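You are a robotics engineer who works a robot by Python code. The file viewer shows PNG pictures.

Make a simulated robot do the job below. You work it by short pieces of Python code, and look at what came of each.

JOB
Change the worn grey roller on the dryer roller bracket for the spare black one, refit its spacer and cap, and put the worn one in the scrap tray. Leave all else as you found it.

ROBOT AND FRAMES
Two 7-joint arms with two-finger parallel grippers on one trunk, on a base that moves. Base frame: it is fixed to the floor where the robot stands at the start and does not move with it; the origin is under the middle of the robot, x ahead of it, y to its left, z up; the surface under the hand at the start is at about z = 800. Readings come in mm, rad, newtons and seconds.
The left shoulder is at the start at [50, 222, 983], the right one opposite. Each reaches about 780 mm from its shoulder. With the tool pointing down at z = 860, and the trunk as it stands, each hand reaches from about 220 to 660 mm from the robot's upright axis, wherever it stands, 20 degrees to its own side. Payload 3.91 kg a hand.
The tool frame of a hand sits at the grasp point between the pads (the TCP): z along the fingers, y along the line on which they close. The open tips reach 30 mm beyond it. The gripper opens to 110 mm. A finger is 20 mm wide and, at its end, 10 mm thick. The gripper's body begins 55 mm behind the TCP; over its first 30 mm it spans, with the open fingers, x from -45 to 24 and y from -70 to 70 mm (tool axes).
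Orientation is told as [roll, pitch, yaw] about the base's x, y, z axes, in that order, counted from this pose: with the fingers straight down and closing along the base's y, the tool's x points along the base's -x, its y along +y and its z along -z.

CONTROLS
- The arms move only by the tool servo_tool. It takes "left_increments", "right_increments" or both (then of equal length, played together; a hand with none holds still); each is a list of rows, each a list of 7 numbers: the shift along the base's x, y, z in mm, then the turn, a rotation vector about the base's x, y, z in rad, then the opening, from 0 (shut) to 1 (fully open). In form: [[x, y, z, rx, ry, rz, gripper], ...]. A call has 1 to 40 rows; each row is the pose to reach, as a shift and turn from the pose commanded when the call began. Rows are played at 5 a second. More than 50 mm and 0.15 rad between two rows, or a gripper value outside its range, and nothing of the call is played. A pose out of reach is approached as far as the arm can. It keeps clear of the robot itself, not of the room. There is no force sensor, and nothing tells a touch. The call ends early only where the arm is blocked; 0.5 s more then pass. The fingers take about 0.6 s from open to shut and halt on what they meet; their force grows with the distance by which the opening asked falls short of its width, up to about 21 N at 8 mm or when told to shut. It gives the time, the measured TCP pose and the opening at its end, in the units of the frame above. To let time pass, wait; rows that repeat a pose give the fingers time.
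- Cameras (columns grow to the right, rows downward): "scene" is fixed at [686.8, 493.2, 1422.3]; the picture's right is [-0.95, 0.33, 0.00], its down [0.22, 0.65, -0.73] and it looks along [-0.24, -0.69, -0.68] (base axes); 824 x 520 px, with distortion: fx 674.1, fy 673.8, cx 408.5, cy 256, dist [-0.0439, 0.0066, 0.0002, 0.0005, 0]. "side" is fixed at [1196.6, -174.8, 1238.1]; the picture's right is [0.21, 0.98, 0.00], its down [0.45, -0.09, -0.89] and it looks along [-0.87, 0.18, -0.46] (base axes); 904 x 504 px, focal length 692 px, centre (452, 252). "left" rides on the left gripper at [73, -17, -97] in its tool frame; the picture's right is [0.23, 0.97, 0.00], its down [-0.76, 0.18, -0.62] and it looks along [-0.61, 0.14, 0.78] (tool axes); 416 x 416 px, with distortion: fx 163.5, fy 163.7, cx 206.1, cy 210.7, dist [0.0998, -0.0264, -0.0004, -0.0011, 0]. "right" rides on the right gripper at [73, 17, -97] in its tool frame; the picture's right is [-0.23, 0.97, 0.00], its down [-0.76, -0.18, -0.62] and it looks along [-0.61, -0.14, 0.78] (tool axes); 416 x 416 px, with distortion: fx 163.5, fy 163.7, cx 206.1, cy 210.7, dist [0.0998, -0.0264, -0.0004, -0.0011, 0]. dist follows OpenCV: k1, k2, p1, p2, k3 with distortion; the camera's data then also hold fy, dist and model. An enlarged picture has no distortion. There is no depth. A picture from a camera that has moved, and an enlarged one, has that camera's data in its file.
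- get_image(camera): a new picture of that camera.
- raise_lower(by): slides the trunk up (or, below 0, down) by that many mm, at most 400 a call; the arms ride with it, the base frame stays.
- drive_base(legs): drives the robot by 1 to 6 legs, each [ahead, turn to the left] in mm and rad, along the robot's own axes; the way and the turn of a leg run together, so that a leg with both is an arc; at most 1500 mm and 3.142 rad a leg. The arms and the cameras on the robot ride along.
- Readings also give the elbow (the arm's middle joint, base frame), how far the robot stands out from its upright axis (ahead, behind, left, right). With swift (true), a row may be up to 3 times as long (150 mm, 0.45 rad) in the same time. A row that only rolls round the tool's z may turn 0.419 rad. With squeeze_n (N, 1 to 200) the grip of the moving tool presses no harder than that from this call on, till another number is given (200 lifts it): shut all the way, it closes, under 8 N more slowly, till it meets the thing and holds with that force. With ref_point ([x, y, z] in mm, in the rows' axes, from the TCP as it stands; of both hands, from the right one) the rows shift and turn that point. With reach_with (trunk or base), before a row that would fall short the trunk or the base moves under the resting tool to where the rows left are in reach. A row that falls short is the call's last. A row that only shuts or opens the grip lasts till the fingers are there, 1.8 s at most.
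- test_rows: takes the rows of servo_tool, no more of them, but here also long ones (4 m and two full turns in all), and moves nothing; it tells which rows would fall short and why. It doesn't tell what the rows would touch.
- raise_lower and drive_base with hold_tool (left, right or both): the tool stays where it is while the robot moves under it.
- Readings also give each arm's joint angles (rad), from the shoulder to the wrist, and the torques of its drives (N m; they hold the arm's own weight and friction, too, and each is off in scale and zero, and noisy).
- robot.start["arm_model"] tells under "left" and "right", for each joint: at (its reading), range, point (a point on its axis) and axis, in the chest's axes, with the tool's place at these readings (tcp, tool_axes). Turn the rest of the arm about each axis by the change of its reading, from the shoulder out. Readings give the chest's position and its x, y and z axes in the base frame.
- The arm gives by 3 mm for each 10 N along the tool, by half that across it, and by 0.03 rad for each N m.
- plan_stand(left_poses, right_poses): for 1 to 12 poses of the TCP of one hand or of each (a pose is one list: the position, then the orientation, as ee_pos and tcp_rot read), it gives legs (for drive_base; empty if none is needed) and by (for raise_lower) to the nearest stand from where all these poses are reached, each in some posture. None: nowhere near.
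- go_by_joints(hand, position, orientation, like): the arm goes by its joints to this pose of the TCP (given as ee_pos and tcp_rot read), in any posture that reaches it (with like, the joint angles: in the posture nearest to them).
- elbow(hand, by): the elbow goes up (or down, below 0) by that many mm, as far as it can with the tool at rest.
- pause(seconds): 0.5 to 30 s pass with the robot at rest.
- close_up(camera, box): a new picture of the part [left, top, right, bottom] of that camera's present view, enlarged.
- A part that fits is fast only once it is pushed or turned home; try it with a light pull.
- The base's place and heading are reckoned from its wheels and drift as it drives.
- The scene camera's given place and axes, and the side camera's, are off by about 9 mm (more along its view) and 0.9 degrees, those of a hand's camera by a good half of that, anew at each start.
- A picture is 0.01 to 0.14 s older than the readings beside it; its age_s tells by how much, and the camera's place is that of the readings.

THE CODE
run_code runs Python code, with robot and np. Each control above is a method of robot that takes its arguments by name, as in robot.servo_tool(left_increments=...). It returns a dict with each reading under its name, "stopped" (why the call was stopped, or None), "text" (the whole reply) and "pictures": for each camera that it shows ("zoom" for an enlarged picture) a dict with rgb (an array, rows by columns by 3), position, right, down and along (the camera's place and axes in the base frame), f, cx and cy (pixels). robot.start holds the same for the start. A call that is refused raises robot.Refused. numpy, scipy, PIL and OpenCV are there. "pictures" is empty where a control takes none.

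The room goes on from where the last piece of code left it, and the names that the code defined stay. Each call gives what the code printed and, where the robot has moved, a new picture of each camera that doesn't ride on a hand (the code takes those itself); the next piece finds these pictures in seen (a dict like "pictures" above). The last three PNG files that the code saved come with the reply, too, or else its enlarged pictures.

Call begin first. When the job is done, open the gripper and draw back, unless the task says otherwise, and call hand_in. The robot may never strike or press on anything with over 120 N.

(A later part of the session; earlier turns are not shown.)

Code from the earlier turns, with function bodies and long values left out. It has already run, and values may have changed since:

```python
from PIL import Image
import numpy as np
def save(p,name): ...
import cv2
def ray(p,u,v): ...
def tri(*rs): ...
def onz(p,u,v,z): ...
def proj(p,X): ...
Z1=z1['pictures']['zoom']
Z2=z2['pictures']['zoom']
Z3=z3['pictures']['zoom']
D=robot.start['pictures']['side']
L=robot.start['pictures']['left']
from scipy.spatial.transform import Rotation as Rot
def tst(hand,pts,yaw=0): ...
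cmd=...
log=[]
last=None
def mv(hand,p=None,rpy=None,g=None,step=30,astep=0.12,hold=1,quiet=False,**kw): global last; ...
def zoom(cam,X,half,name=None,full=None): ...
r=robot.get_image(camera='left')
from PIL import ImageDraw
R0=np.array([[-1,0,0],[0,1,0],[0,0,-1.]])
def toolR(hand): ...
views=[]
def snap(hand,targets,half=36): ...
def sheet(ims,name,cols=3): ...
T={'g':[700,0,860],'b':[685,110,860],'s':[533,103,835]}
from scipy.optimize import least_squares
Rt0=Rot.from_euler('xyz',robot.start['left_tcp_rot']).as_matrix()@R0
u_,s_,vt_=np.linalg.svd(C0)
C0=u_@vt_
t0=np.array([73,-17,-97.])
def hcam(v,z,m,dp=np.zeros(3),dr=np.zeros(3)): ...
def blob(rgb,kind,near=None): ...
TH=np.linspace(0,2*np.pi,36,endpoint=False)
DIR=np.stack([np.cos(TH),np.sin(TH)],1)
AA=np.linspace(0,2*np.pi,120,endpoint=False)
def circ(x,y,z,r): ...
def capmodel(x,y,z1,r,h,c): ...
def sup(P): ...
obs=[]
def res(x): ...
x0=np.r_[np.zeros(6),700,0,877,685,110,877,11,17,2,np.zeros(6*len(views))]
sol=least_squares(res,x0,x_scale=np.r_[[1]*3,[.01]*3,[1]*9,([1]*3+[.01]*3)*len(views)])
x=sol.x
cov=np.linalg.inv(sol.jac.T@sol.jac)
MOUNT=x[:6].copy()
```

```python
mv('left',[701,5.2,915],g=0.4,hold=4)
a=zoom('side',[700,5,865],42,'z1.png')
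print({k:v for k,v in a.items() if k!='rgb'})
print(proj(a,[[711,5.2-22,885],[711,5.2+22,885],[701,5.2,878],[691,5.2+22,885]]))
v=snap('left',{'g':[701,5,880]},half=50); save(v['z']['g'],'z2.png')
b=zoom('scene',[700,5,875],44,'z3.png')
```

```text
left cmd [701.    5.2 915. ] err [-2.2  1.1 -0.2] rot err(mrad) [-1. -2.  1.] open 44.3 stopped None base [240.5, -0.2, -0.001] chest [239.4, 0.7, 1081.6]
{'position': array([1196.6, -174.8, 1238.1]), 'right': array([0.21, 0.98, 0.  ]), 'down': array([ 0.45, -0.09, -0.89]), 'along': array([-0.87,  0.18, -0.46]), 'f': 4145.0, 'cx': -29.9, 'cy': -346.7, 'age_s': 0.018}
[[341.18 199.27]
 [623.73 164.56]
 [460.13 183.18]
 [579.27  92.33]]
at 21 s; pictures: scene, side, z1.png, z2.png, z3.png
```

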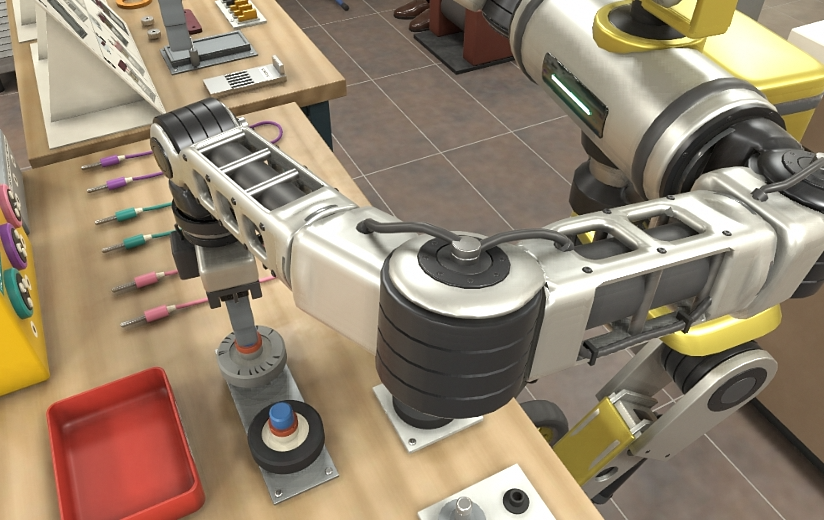

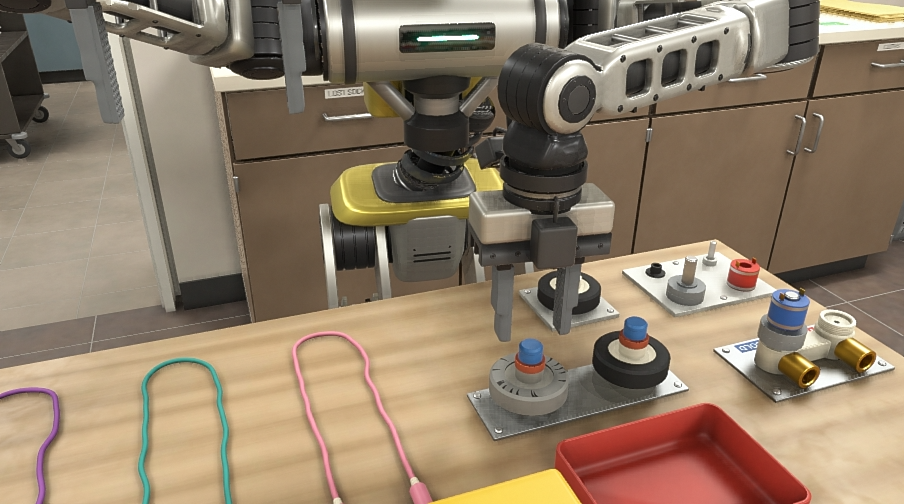

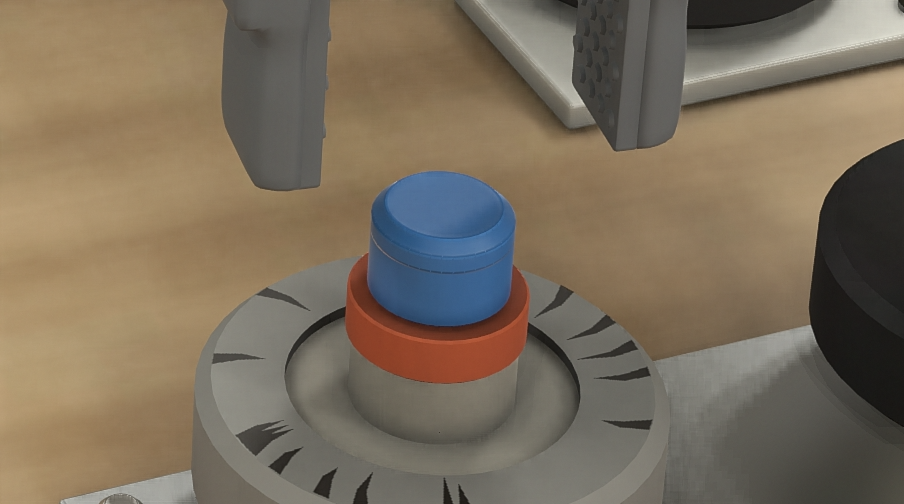

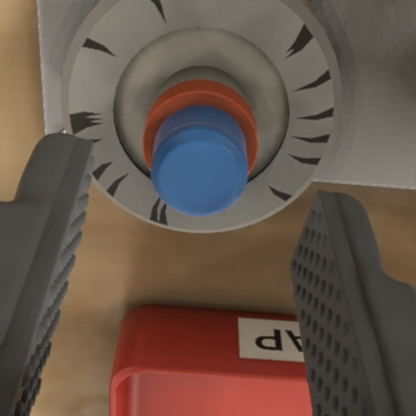

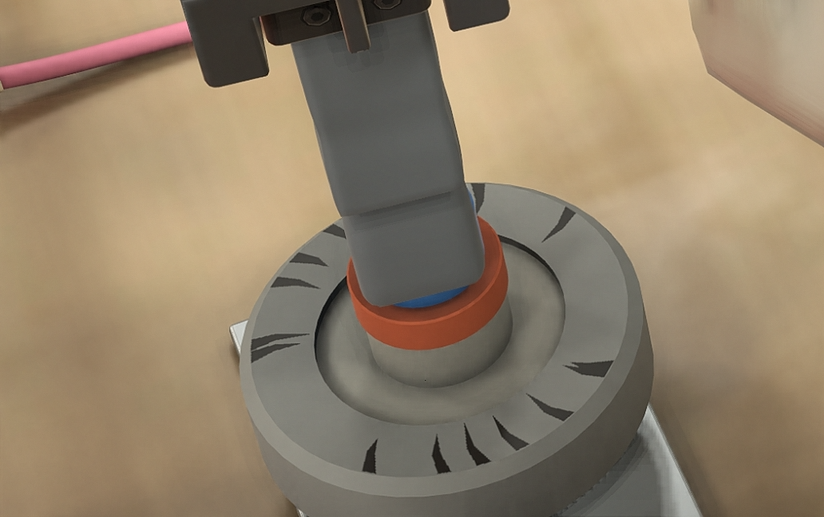

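```python
from scipy.optimize import brentq
def corr(p,du,dv):
    q=dict(p);q['cx']=p['cx']+du;q['cy']=p['cy']+dv;return q
A=corr(a,-14,-14)
def zfront(q,x,y,r,v): return brentq(lambda z: proj(q,circ(x,y,z,r))[:,1].max()-v,700,1000)
for n,r,vv in [('cap top',9,238),('cap bot',11,326),('sp top',14,340),('sp bot',14,383),('hub base',13,443),('tyre top',23,474)]:
    z=zfront(A,701,5.2,r,vv);P=proj(A,circ(701,5.2,z,r));print(n,round(z,1),P[:,0].min().round(),P[:,0].max().round(),P[:,1].min().round())
# global correction of side camera as a translation
dd=np.linalg.norm(np.array([701,5,880])-D['position'])
SIDE_T=(np.array(D['right'])*14+np.array(D['down'])*14)*dd/a['f']
def sidec(p):
    q=dict(p);q['position']=np.array(p['position'])+SIDE_T;return q
a2=zoom('side',[700,5,835],50,'z1.png');A2=sidec(a2)
a3=zoom('side',[533,108,820],42,'z2.png');A3=sidec(a3)
im=Image.fromarray(a2['rgb']);d=ImageDraw.Draw(im)
for z,r in [(872,9),(855,11),(847,14),(835,35),(833,37),(816,37)]:
    P=proj(A2,circ(701,5.2,z,r));d.line([tuple(p) for p in P]+[tuple(P[0])],fill=(0,255,0))
im.save('z1.png')
```

```text
cap top 871.7 385.0 503.0 170.0
cap bot 856.9 367.0 511.0 241.0
sp top 856.5 347.0 530.0 231.0
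sp bot 848.5 345.0 527.0 273.0
hub base 836.3 348.0 515.0 340.0
tyre top 838.3 285.0 581.0 292.0
at 21 s; pictures: z2.png, z1.png
```

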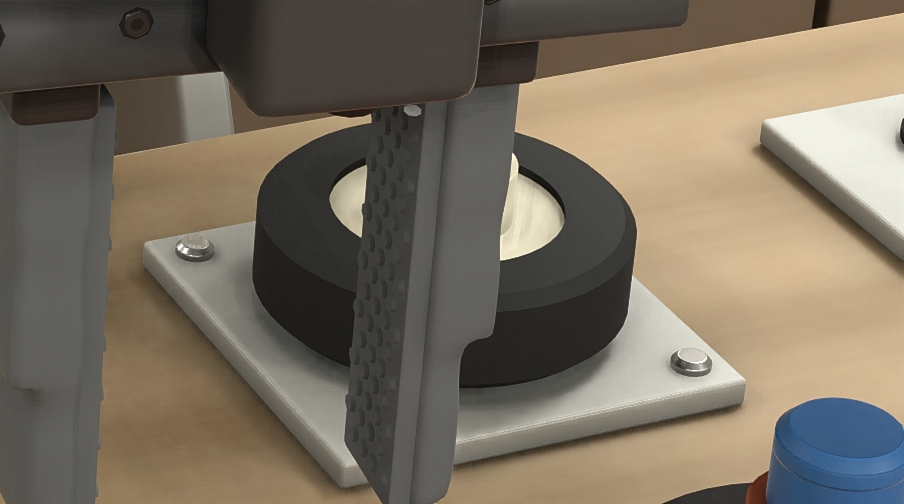

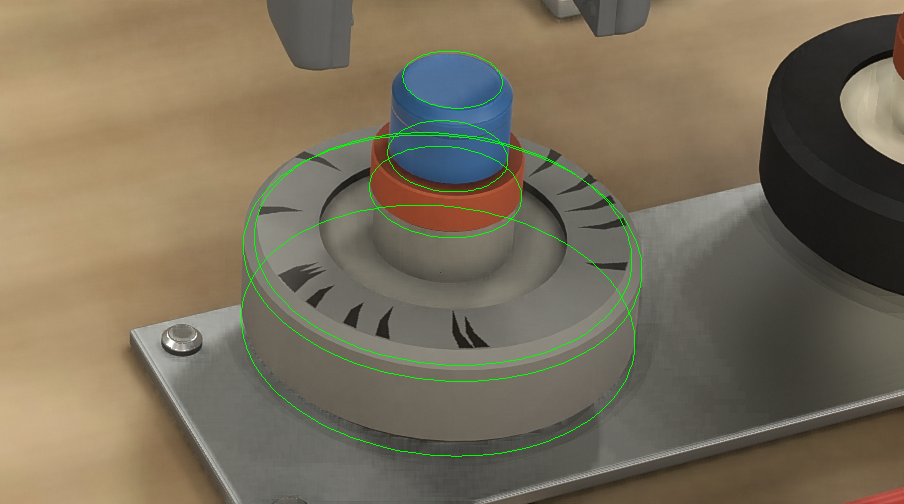

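```python
MOUNT[2]+=5.5
mv('left',[701.2,5.2,888.8],g=0.3,step=10,hold=3)
a=zoom('side',[700,5,865],42,'z1.png')
v=snap('left',{'g':[701,5,865]},half=42); save(v['z']['g'],'z2.png')
b=zoom('scene',[700,5,865],44,'z3.png')
```

```text
left cmd [701.2   5.2 888.8] err [-1.6 -0.2  1.7] rot err(mrad) [-1. -2.  1.] open 33.3 stopped None base [240.5, -0.2, -0.001] chest [239.4, 0.8, 1081.6]
at 22 s; pictures: scene, side, z1.png, z2.png, z3.png
```

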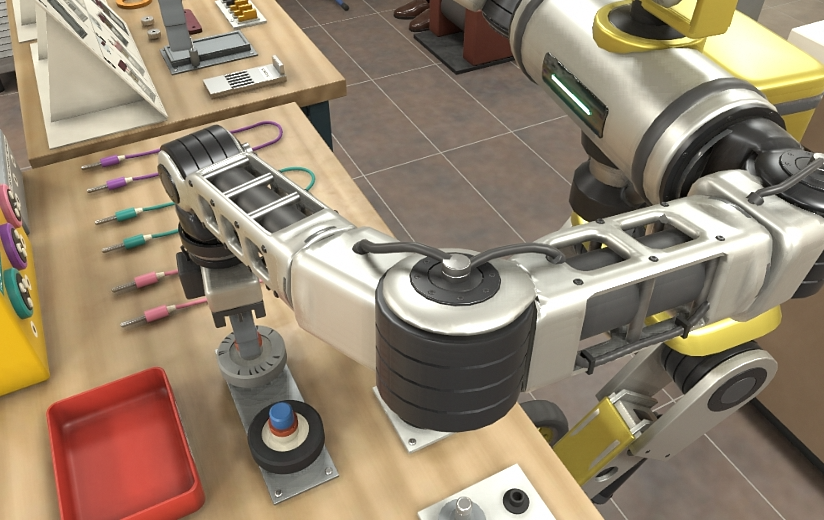

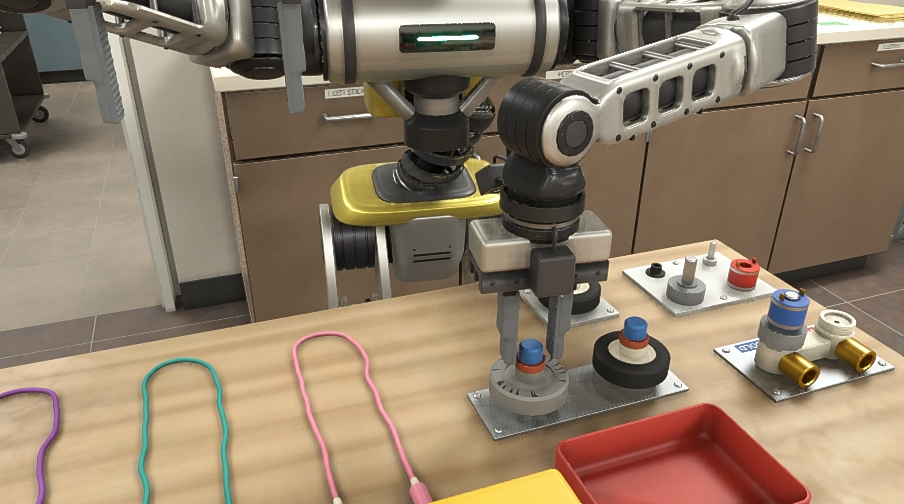

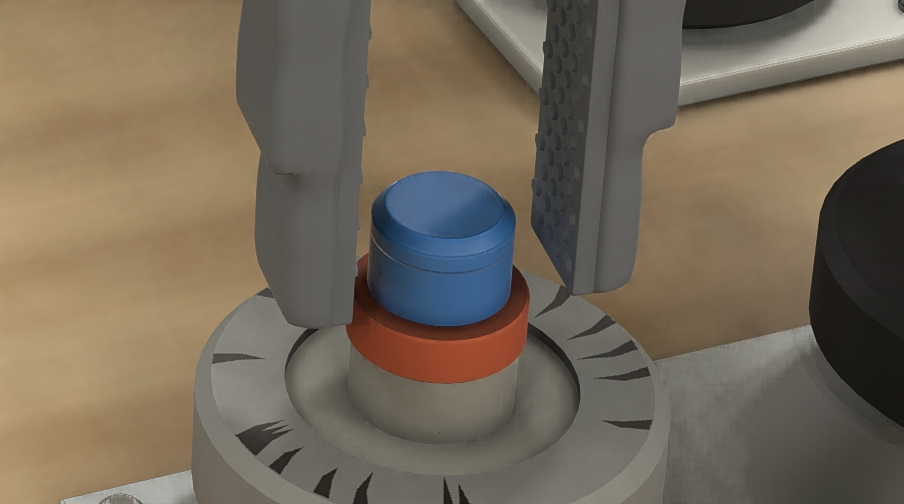

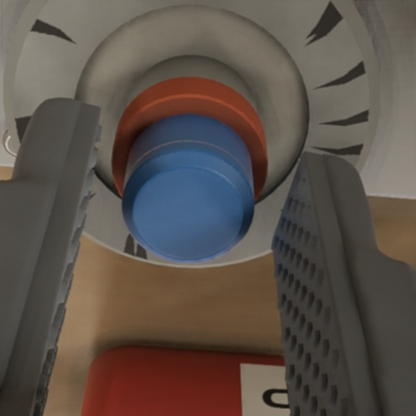

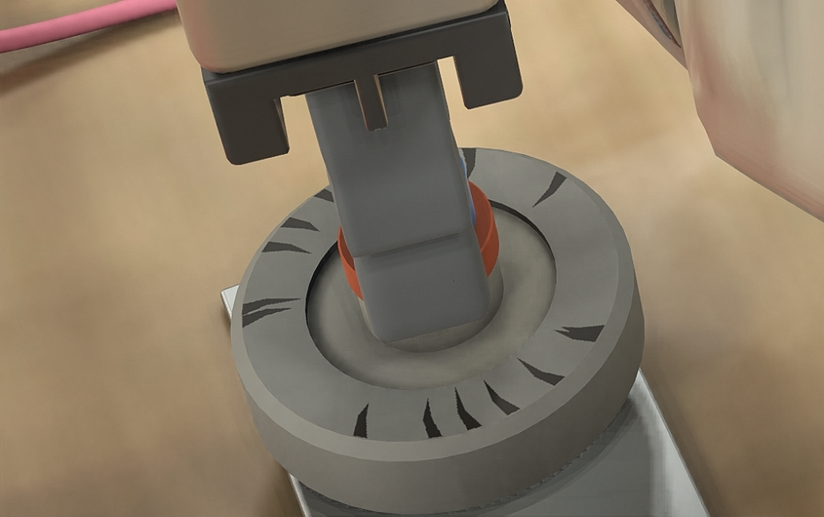

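```python
def tq(r,hand='left'): return np.array(r[hand+'_joint torques'])
r=mv('left',g=0.0,hold=4); print(tq(r))
a=zoom('side',[700,5,865],42,'z1.png')
v=snap('left',{'g':[701,5,865]},half=42); vcap0=v
r=mv('left',[701.2,5.2,892.8],step=1,hold=3); print(tq(r))
a=zoom('side',[700,5,865],42,'z2.png')
v=snap('left',{'g':[701,5,869]},half=42); sheet([vcap0['z']['g']['rgb'],v['z']['g']['rgb']],'z3.png',2)
```

```text
left cmd [701.2   5.2 888.8] err [-1.6 -0.6  1.9] rot err(mrad) [-3. -2. -1.] open 21.2 stopped None base [240.5, -0.2, -0.001] chest [239.4, 0.6, 1081.6]
[14.07  1.25  5.85 -0.95 -0.2   0.3   0.14]
left cmd [701.2   5.2 892.8] err [-0.6 -0.4  1.6] rot err(mrad) [-1. -2.  1.] open 21.2 stopped None base [240.5, -0.2, -0.001] chest [239.5, 0.8, 1081.7]
[13.99  0.27  6.32 -1.15 -0.09 -0.04  0.05]
at 25 s; pictures: scene, side, z1.png, z2.png, z3.png
```

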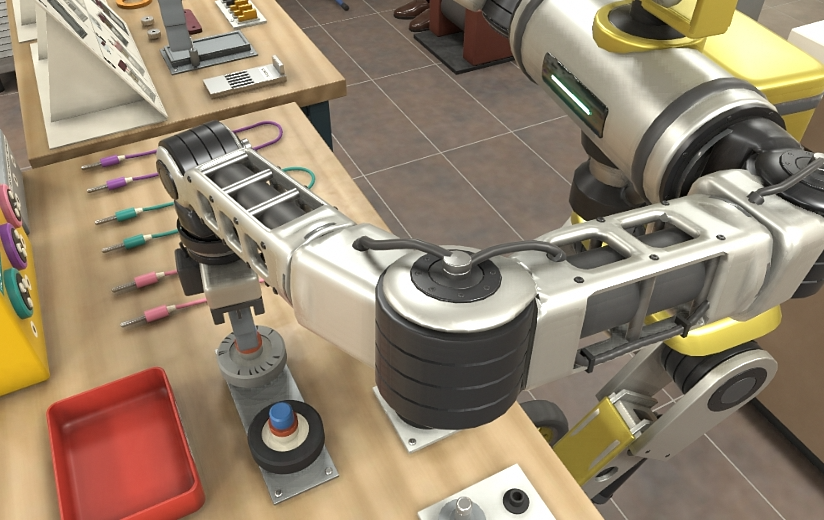

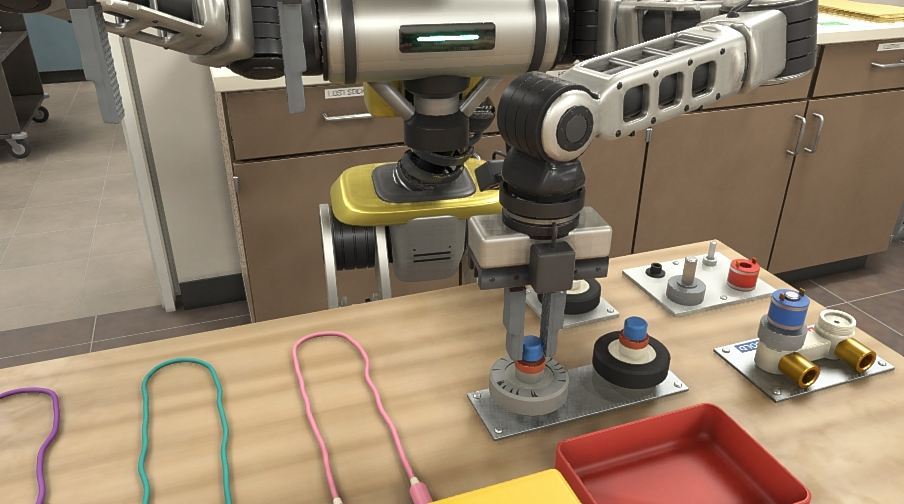

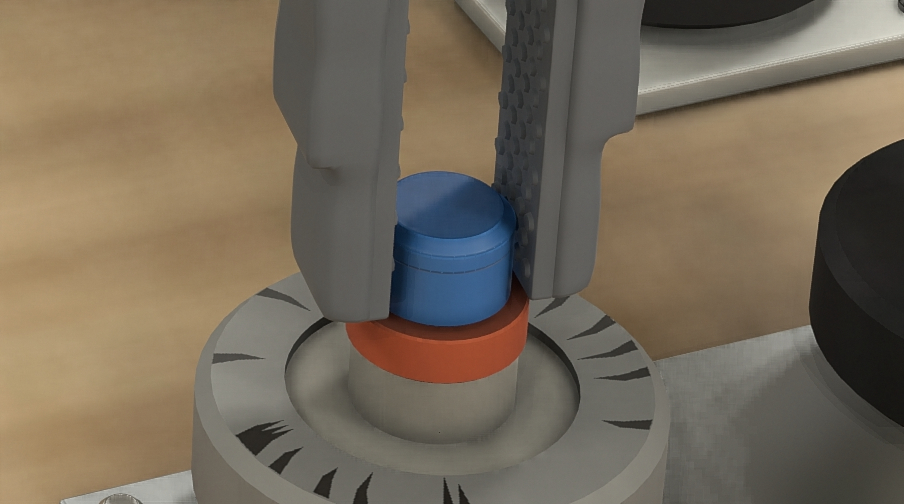

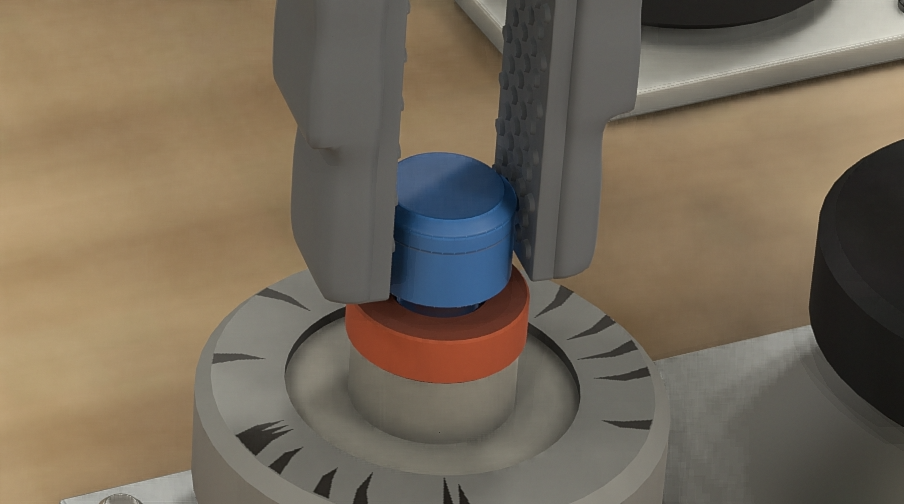

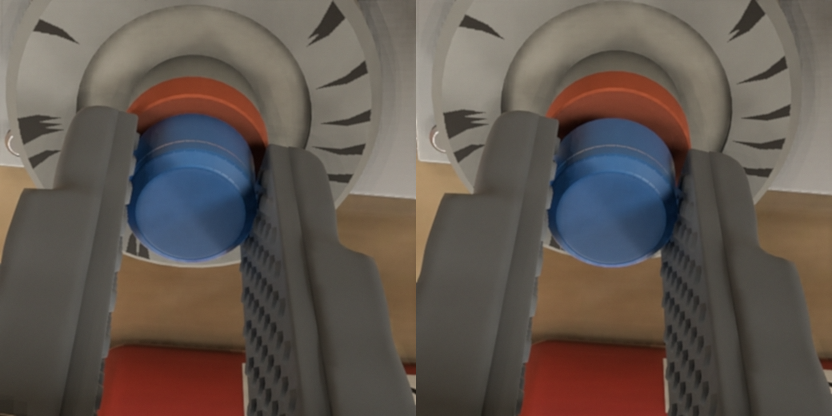

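```python
r=mv('left',[701.2,5.2,905],step=2,hold=1)
r=mv('left',[701.2,5.2,920],step=5,hold=2)
a=zoom('side',[700,5,875],42,'z1.png'); a_capup=a
v=snap('left',{'g':[701,5,880]},half=42); save(v['z']['g'],'z2.png'); vcap1=v
b=zoom('scene',[700,5,865],44,'z3.png')
```

```text
left cmd [701.2   5.2 905. ] err [-2.1 -0.5 -0.4] rot err(mrad) [-1. -2.  1.] open 21.2 stopped None base [240.5, -0.2, -0.001] chest [239.4, 0.8, 1081.6]
left cmd [701.2   5.2 920. ] err [-2.1 -0.7 -0.1] rot err(mrad) [-1. -2.  1.] open 21.2 stopped None base [240.5, -0.2, -0.001] chest [239.4, 0.8, 1081.6]
at 28 s; pictures: scene, side, z1.png, z2.png, z3.png
```

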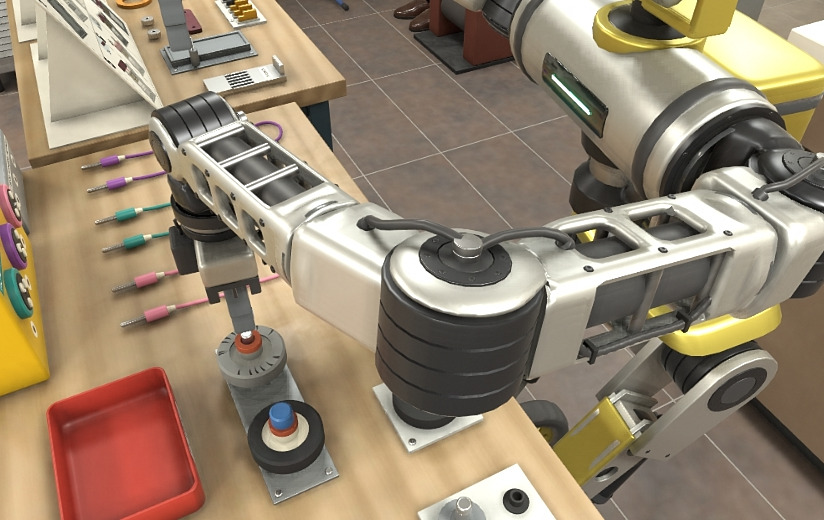

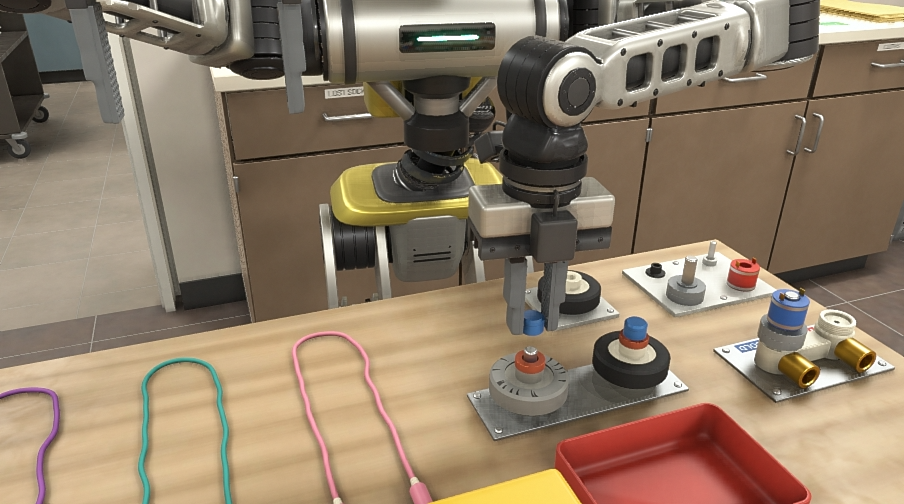

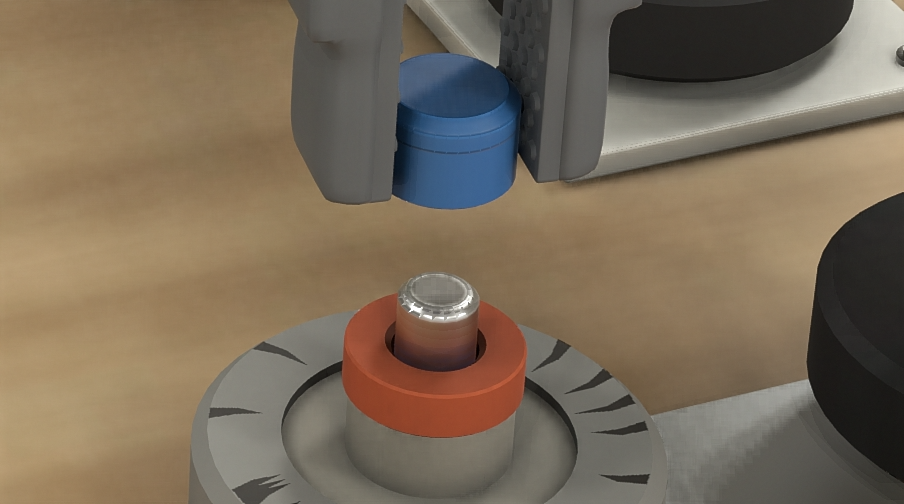

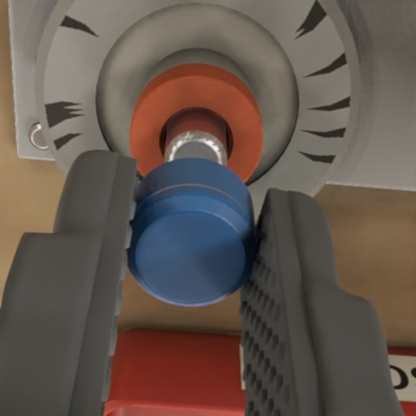

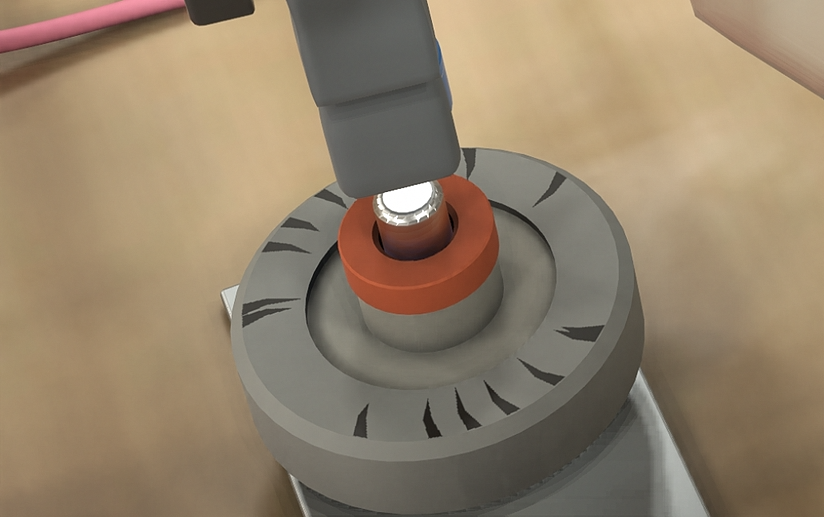

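```python
def transcorr(p,pairs):
    def f(t):
        q=dict(p);q['position']=np.array(p['position'])+t
        return np.concatenate([proj(q,X)[0]-uv for X,uv in pairs]+[t*0.05])
    s=least_squares(f,np.zeros(3));print(s.fun);return s.x
SCENE_T=transcorr(Z1,[([701.1,5.3,871.7],(331,72)),([685.8,112.6,871.7],(416,270))])
ST2=transcorr(Z2,[([701.1,5.3,871.7],(292,176)),([685.8,112.6,871.7],(633,103))])
print(SCENE_T,ST2,SIDE_T)
def sh(p,t):
    q=dict(p);q['position']=np.array(p['position'])+t;return q
z1c=sh(Z1,SCENE_T);z2c=sh(Z2,ST2);z3c=sh(Z3,ST2)
print('spare top',tri(ray(z1c,773,201),ray(z3c,210,224)))
print('screw',tri(ray(z1c,408,472),ray(z2c,770,305)))
print('corner top',tri(ray(z1c,397,497),ray(z2c,805,320)),'bottom',tri(ray(z1c,398,502),ray(z2c,804,329)))
print('corner sp',tri(ray(z1c,641,213),ray(z2c,361,123)), tri(ray(z1c,729,371),ray(z2c,579,75)),'bottom',tri(ray(z1c,730,378),ray(z2c,579,89)))
Dc=sh(D,ST2)
for uv in [(335,333),(368,365),(370,385),(415,480)]: print('pink',onz(Dc,*uv,800))
print(proj(Dc,[[630,-50,800],[570,-50,800]]))
```

```text
[-0.69  0.56  0.61 -0.49  0.15 -0.55 -1.39]
[ 0.2   0.56 -0.21 -0.59 -0.57  0.34 -0.55]
[  3.08 -10.95 -27.73] [-11.38   6.85 -10.93] [ 1.41  1.9  -1.91]
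spare top (array([540.1, 105.1, 840.6]), [0.5, 0.5])
screw (array([705.9, 155.5, 807.3]), [0.1, 0.1])
corner top (array([712.1, 163.4, 805.5]), [0.3, 0.3]) bottom (array([712.2, 163.6, 802.2]), [0.2, 0.2])
corner sp (array([587.4,  69.3, 806.4]), [0.3, 0.3]) (array([575.7, 153.5, 806.6]), [1.0, 1.0]) bottom (array([575.6, 153.9, 801.1]), [0.6, 0.6])
pink [ 538.77 -163.32  800.  ]
pink [ 604.33 -133.72  800.  ]
pink [ 637.21 -135.05  800.  ]
pink [ 768.73 -111.58  800.  ]
[[453.38 369.72]
 [441.95 336.77]]
at 28 s; pictures: none, as the robot has not moved
```

```python
r=mv('left',[620,-55,920],step=25)
r=mv('left',[620,-55,845],step=15)
r=mv('left',[620,-55,836],step=3,hold=2); print(tq(r))
a=zoom('side',[620,-55,810],42,'z1.png')
r=mv('left',[620,-55,833.5],step=1,hold=2); print(tq(r))
a=zoom('side',[620,-55,810],42,'z2.png')
v=snap('left',{'g':[620,-55,810]},half=42); save(v['z']['g'],'z3.png')
```

```text
left cmd [620. -55. 920.] err [-2.  -2.6 -0.9] rot err(mrad) [-1. -2.  1.] open 21.2 stopped None base [240.5, -0.2, -0.001] chest [239.4, 0.9, 1081.6]
left cmd [620. -55. 845.] err [-0.4  0.1 -0.2] rot err(mrad) [-1. -2.  1.] open 21.2 stopped None base [240.5, -0.2, -0.001] chest [239.4, 0.4, 1082.3]
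left cmd [620. -55. 836.] err [-1.1 -0.2  0.6] rot err(mrad) [-1. -0.  1.] open 21.2 stopped None base [240.5, -0.2, -0.001] chest [239.4, 0.4, 1082.3]
[13.09  0.46  6.49 -0.18 -0.15 -0.05  0.12]
left cmd [620.  -55.  833.5] err [-1.  -0.3  0.3] rot err(mrad) [-1. -2.  1.] open 21.2 stopped None base [240.5, -0.2, -0.001] chest [239.4, 0.4, 1082.3]
[12.97  1.05  6.46 -0.44 -0.13 -0.04  0.11]
at 33 s; pictures: scene, side, z1.png, z2.png, z3.png
```

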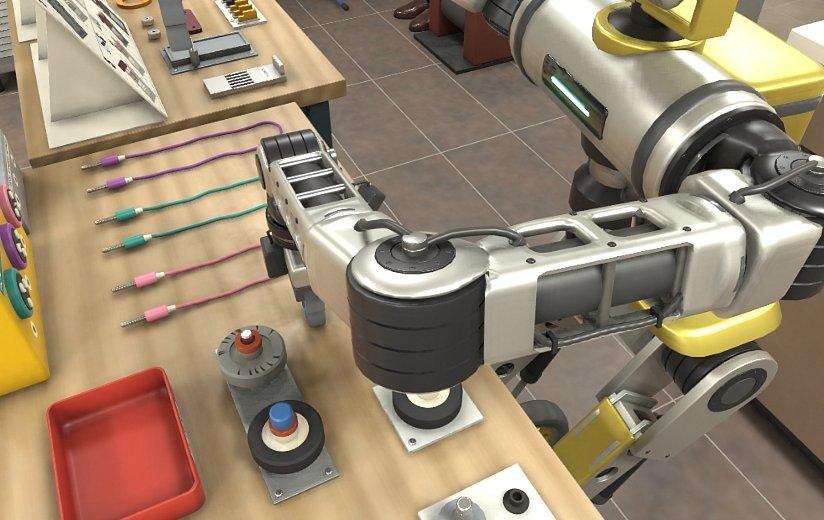

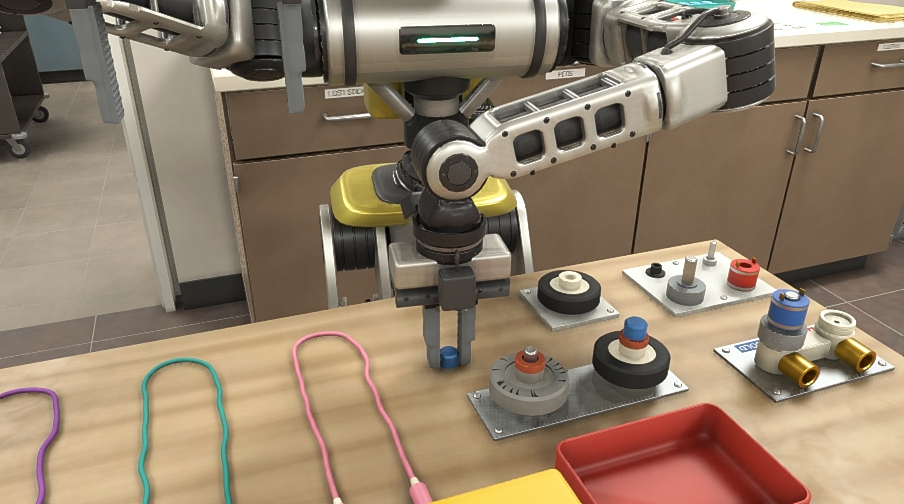

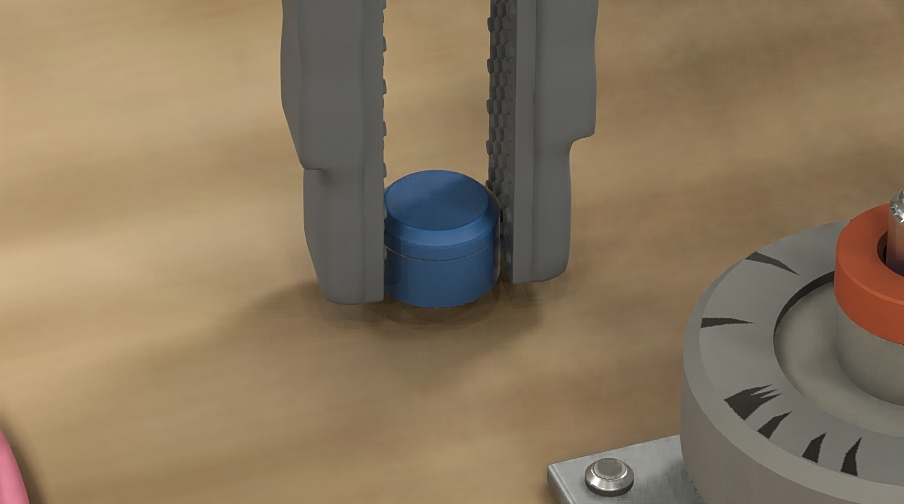

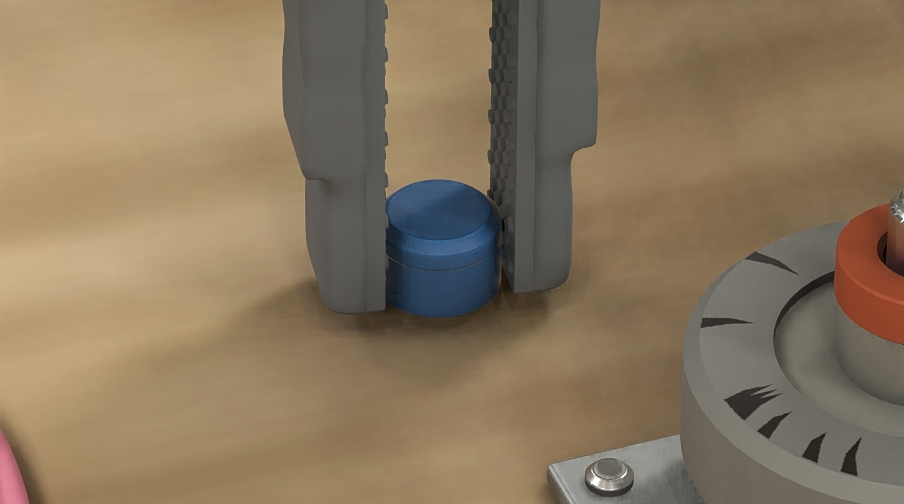

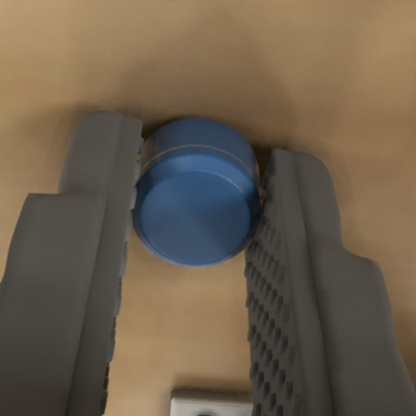

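```python
def blobpos(z,kind,near=None):
    P=blob(z['rgb'],kind,near);return np.r_[P.min(0),P.max(0)]
prev=blobpos(a,'blue');print(prev)
for zz in [832.5,831.5,830.5]:
    r=mv('left',[620,-55,zz],step=1,hold=2); print(tq(r))
    a=zoom('side',[620,-55,810],42,'z2.png')
    cur=blobpos(a,'blue');print(zz,cur)
    if cur[1]-prev[1]<1.5: break
    prev=cur
```

```text
[385.   179.67 500.   316.33]
left cmd [620.  -55.  832.5] err [-1.5 -0.5  0.9] rot err(mrad) [-1. -2.  1.] open 21.2 stopped None base [240.5, -0.2, -0.001] chest [239.4, 0.4, 1082.3]
[12.79  0.4   6.41 -0.28 -0.15 -0.07  0.1 ]
832.5 [380.   184.67 494.67 321.67]
left cmd [620.  -55.  831.5] err [-2.4  1.2  0.2] rot err(mrad) [-1. -2. -1.] open 21.2 stopped None base [240.5, -0.2, -0.001] chest [239.4, 0.3, 1082.3]
[12.68  0.94  6.34 -0.48 -0.09 -0.01  0.09]
831.5 [385.   185.33 500.   322.33]
at 35 s; pictures: scene, side, z2.png
```

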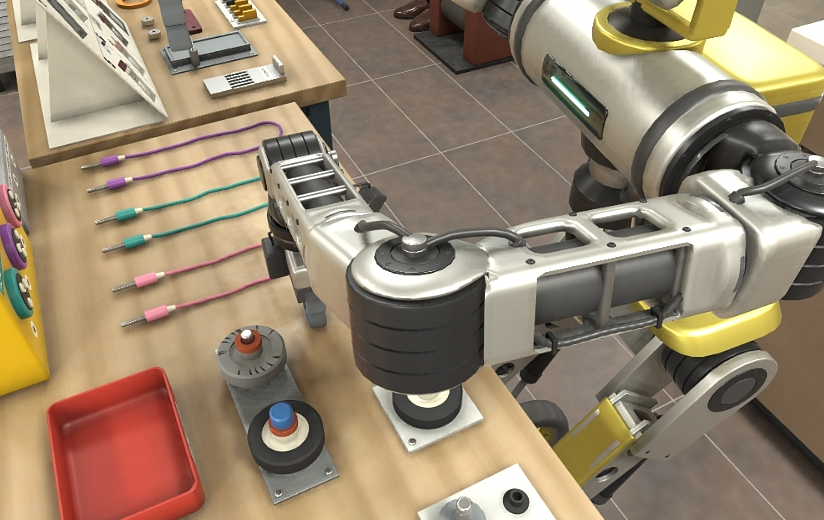

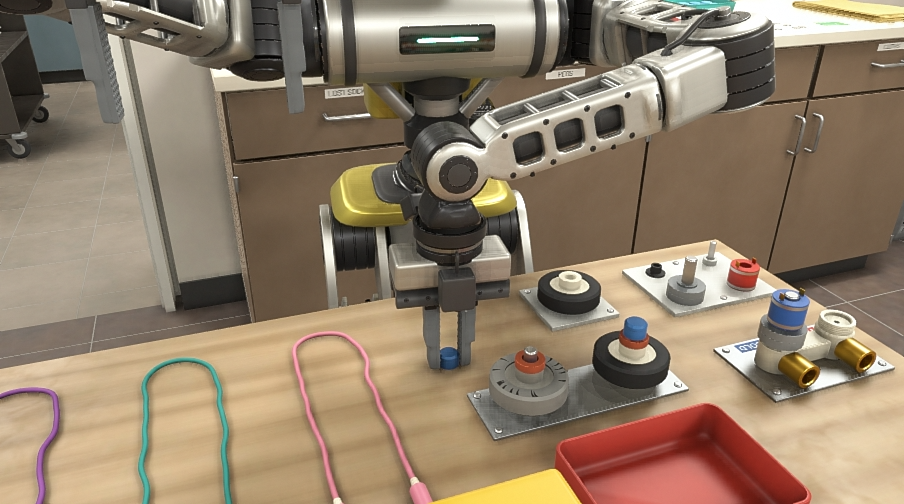

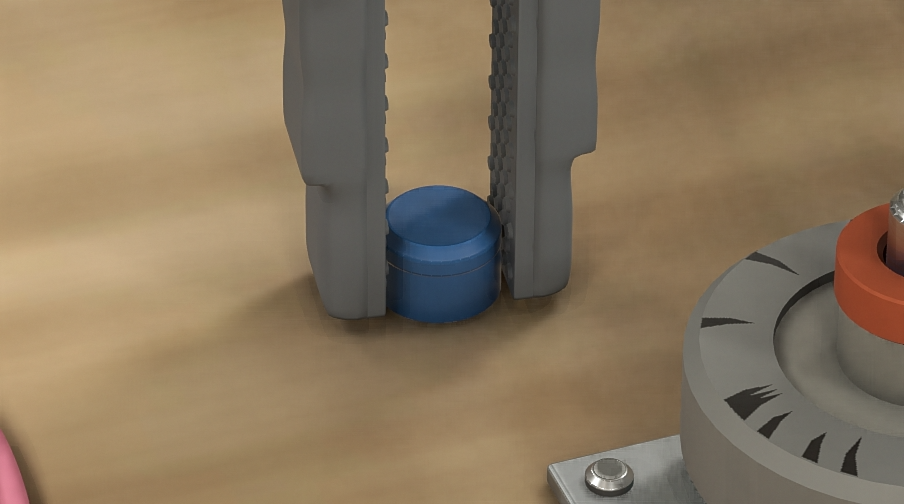

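```python
r=mv('left',[620,-55,830.7],step=1,hold=2); print(tq(r))
a=zoom('side',[620,-55,810],42,'z1.png');c1=blobpos(a,'blue');print(c1)
if c1[1]-cur[1]<2.5:
    r=mv('left',[620,-55,831.3],step=1,hold=1)
    r=mv('left',g=0.32,hold=3)
    a=zoom('side',[620,-55,810],42,'z2.png');print(blobpos(a,'blue'))
    v=snap('left',{'g':[620,-55,810]},half=42); save(v['z']['g'],'z3.png')
```

```text
left cmd [620.  -55.  830.7] err [-2.   0.   3.2] rot err(mrad) [-1. -2.  1.] open 21.2 stopped None base [240.5, -0.2, -0.001] chest [239.3, 0.5, 1082.3]
[12.02  0.95  5.87 -0.38 -0.14 -0.21  0.05]
[382.   186.   496.67 322.67]
left cmd [620.  -55.  831.3] err [-2.   0.   2.6] rot err(mrad) [-1. -2.  1.] open 21.2 stopped None base [240.5, -0.2, -0.001] chest [239.2, 0.4, 1082.3]
left cmd [620.  -55.  831.3] err [-2.   0.   2.6] rot err(mrad) [-1. -2.  1.] open 35.0 stopped None base [240.5, -0.2, -0.001] chest [239.4, 0.4, 1082.3]
[372.33 186.   496.67 322.67]
at 37 s; pictures: scene, side, z1.png, z2.png, z3.png
```

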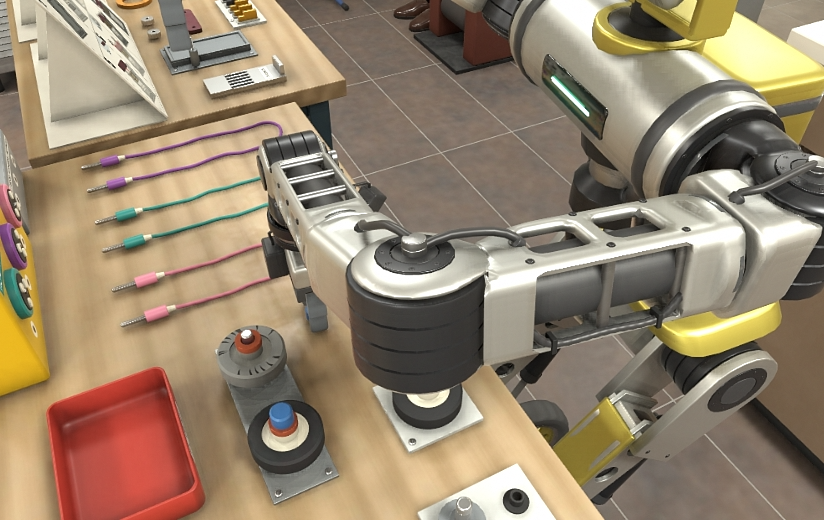

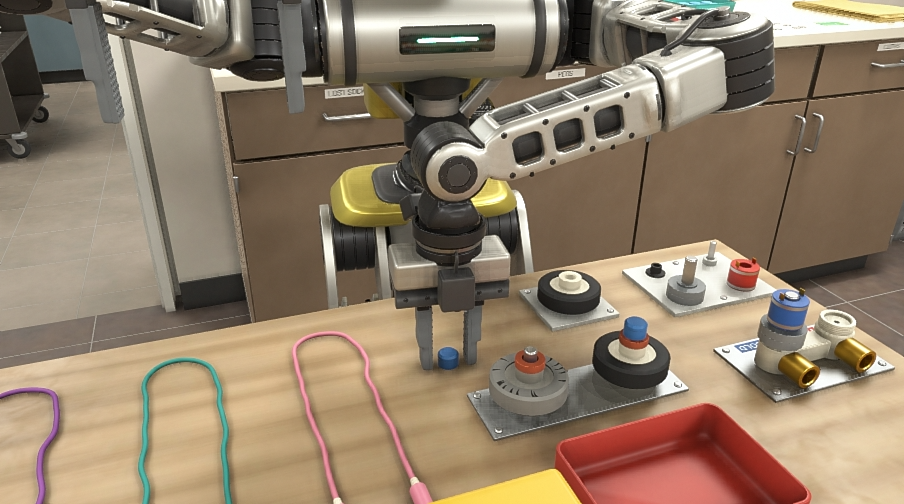

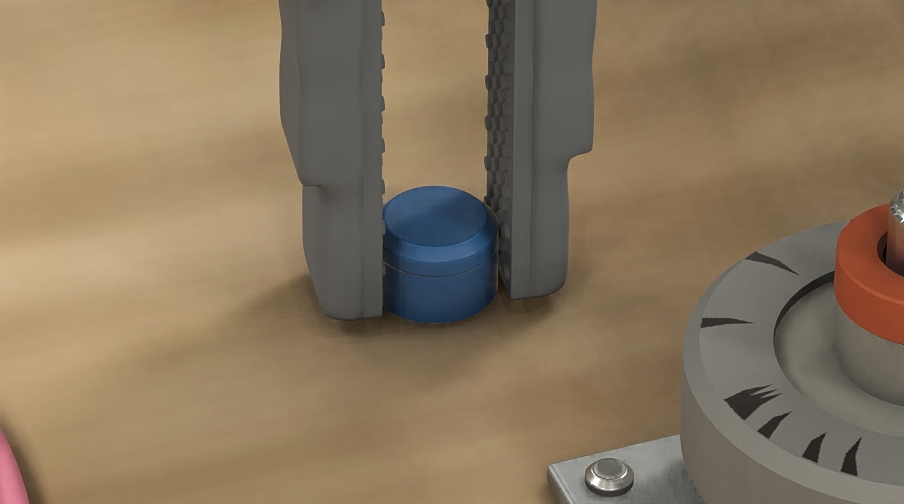

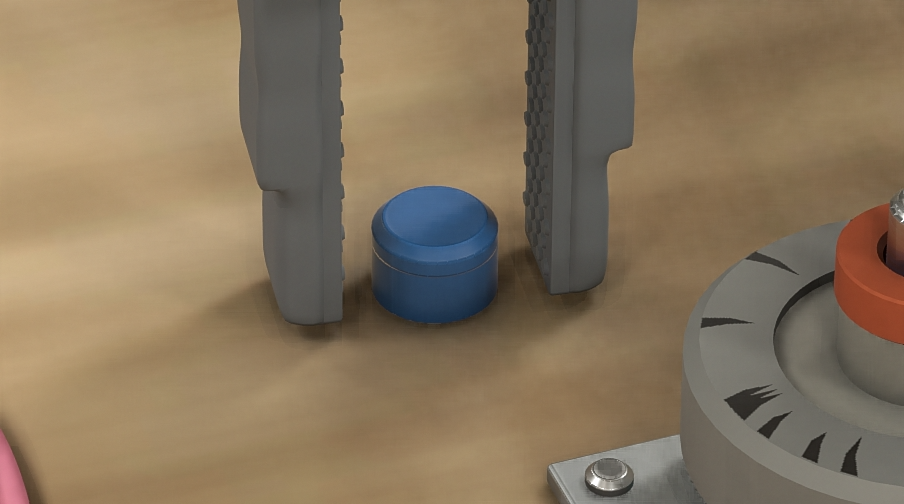

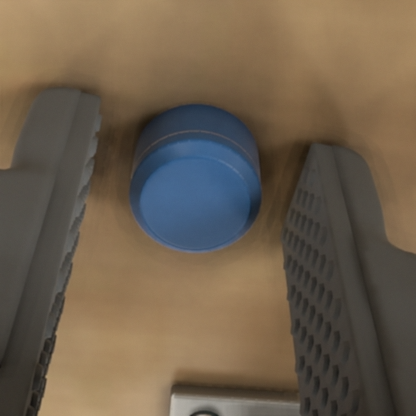

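```python
CAP_PARK=[620,-55,832.3]
mv('left',[620,-55,915],step=20)
mv('left',[701.2,5.2,915],step=25,g=0.38)
mv('left',[701.2,5.2,879.4],step=8,hold=3)
a=zoom('side',[700,5,860],42,'z1.png')
v=snap('left',{'g':[701,5,855]},half=42); save(v['z']['g'],'z2.png')
```

```text
left cmd [620. -55. 915.] err [-0.3  0.3  1.4] rot err(mrad) [-1. -2.  1.] open 35.0 stopped None base [240.5, -0.2, -0.001] chest [239.4, 0.4, 1082.2]
left cmd [701.2   5.2 915. ] err [-3.5  0.2  0.8] rot err(mrad) [-1.  0. -1.] open 42.0 stopped None base [240.5, -0.2, -0.001] chest [239.3, 0.3, 1082.3]
left cmd [701.2   5.2 879.4] err [-1.9  0.2 -0.3] rot err(mrad) [-1. -2.  1.] open 42.0 stopped None base [240.5, -0.2, -0.001] chest [239.4, 0.4, 1082.3]
at 42 s; pictures: scene, side, z1.png, z2.png
```

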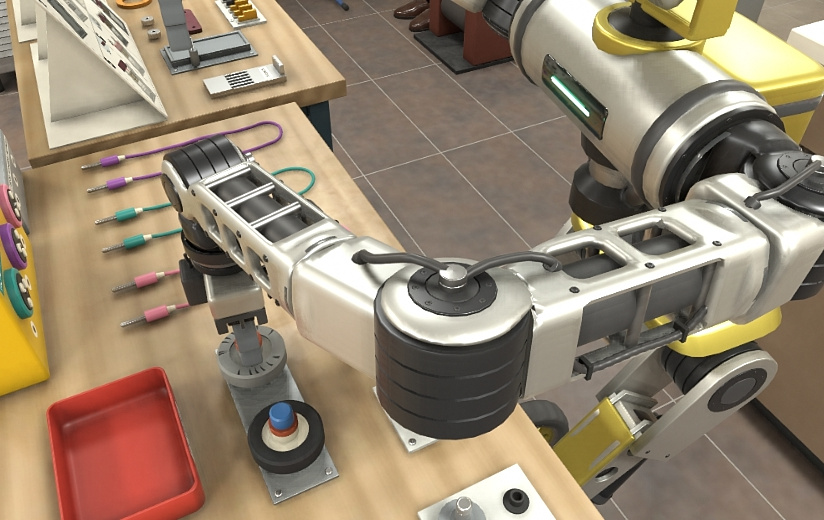

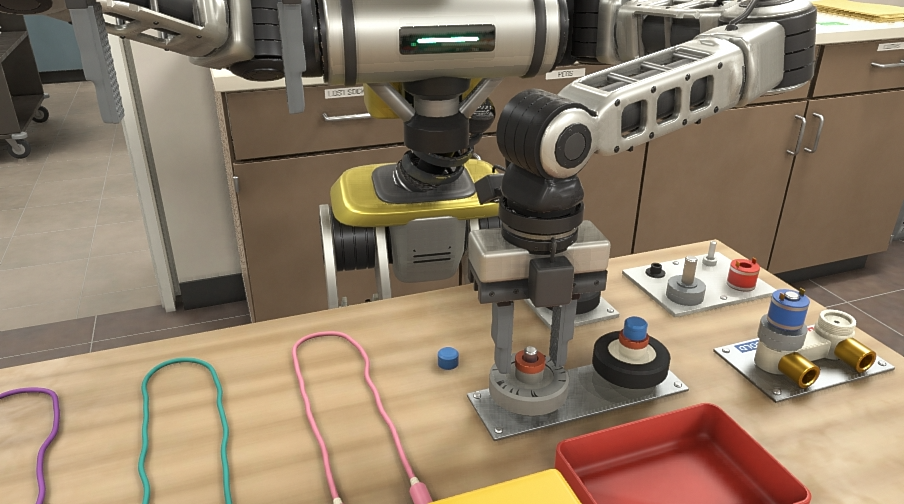

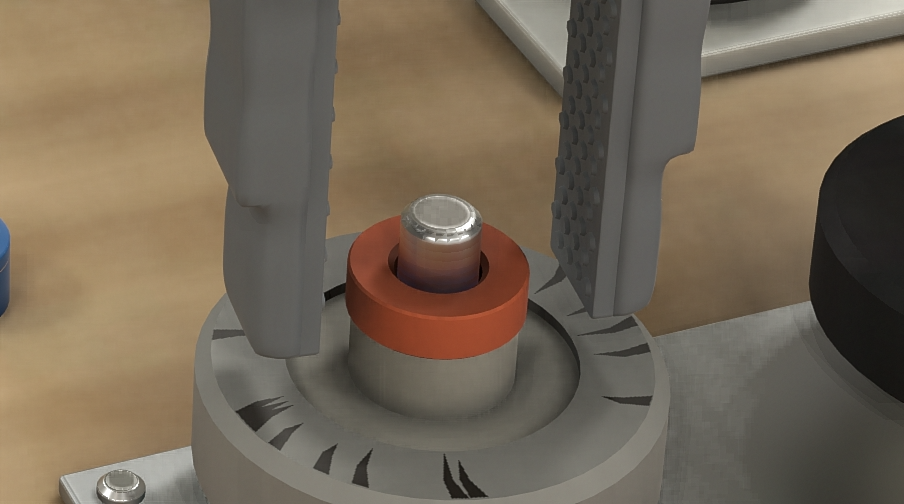

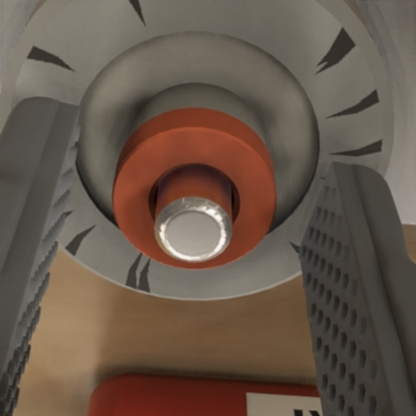

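```python
r=mv('left',g=0.0,hold=4); print(tq(r))
a=zoom('side',[700,5,860],42,'z1.png'); a_sp0=a
v=snap('left',{'g':[701,5,855]},half=42); vsp0=v
mv('left',[701.2,5.2,905],step=2.5,hold=2)
a=zoom('side',[700,5,860],42,'z2.png'); a_sp1=a
v=snap('left',{'g':[701,5,880]},half=42); vsp1=v
sheet([vsp0['z']['g']['rgb'],vsp1['z']['g']['rgb']],'z3.png',2)
```

```text
left cmd [701.2   5.2 879.4] err [-1.9  0.2 -0.2] rot err(mrad) [-1. -2.  1.] open 26.8 stopped None base [240.5, -0.2, -0.001] chest [239.4, 0.4, 1082.3]
[14.22  0.61  6.37 -0.66 -0.14 -0.05  0.1 ]
left cmd [701.2   5.2 905. ] err [-1.8 -0.2  1.3] rot err(mrad) [-1. -2.  1.] open 26.8 stopped None base [240.5, -0.2, -0.001] chest [239.4, 0.4, 1082.3]
at 46 s; pictures: scene, side, z1.png, z2.png, z3.png
```

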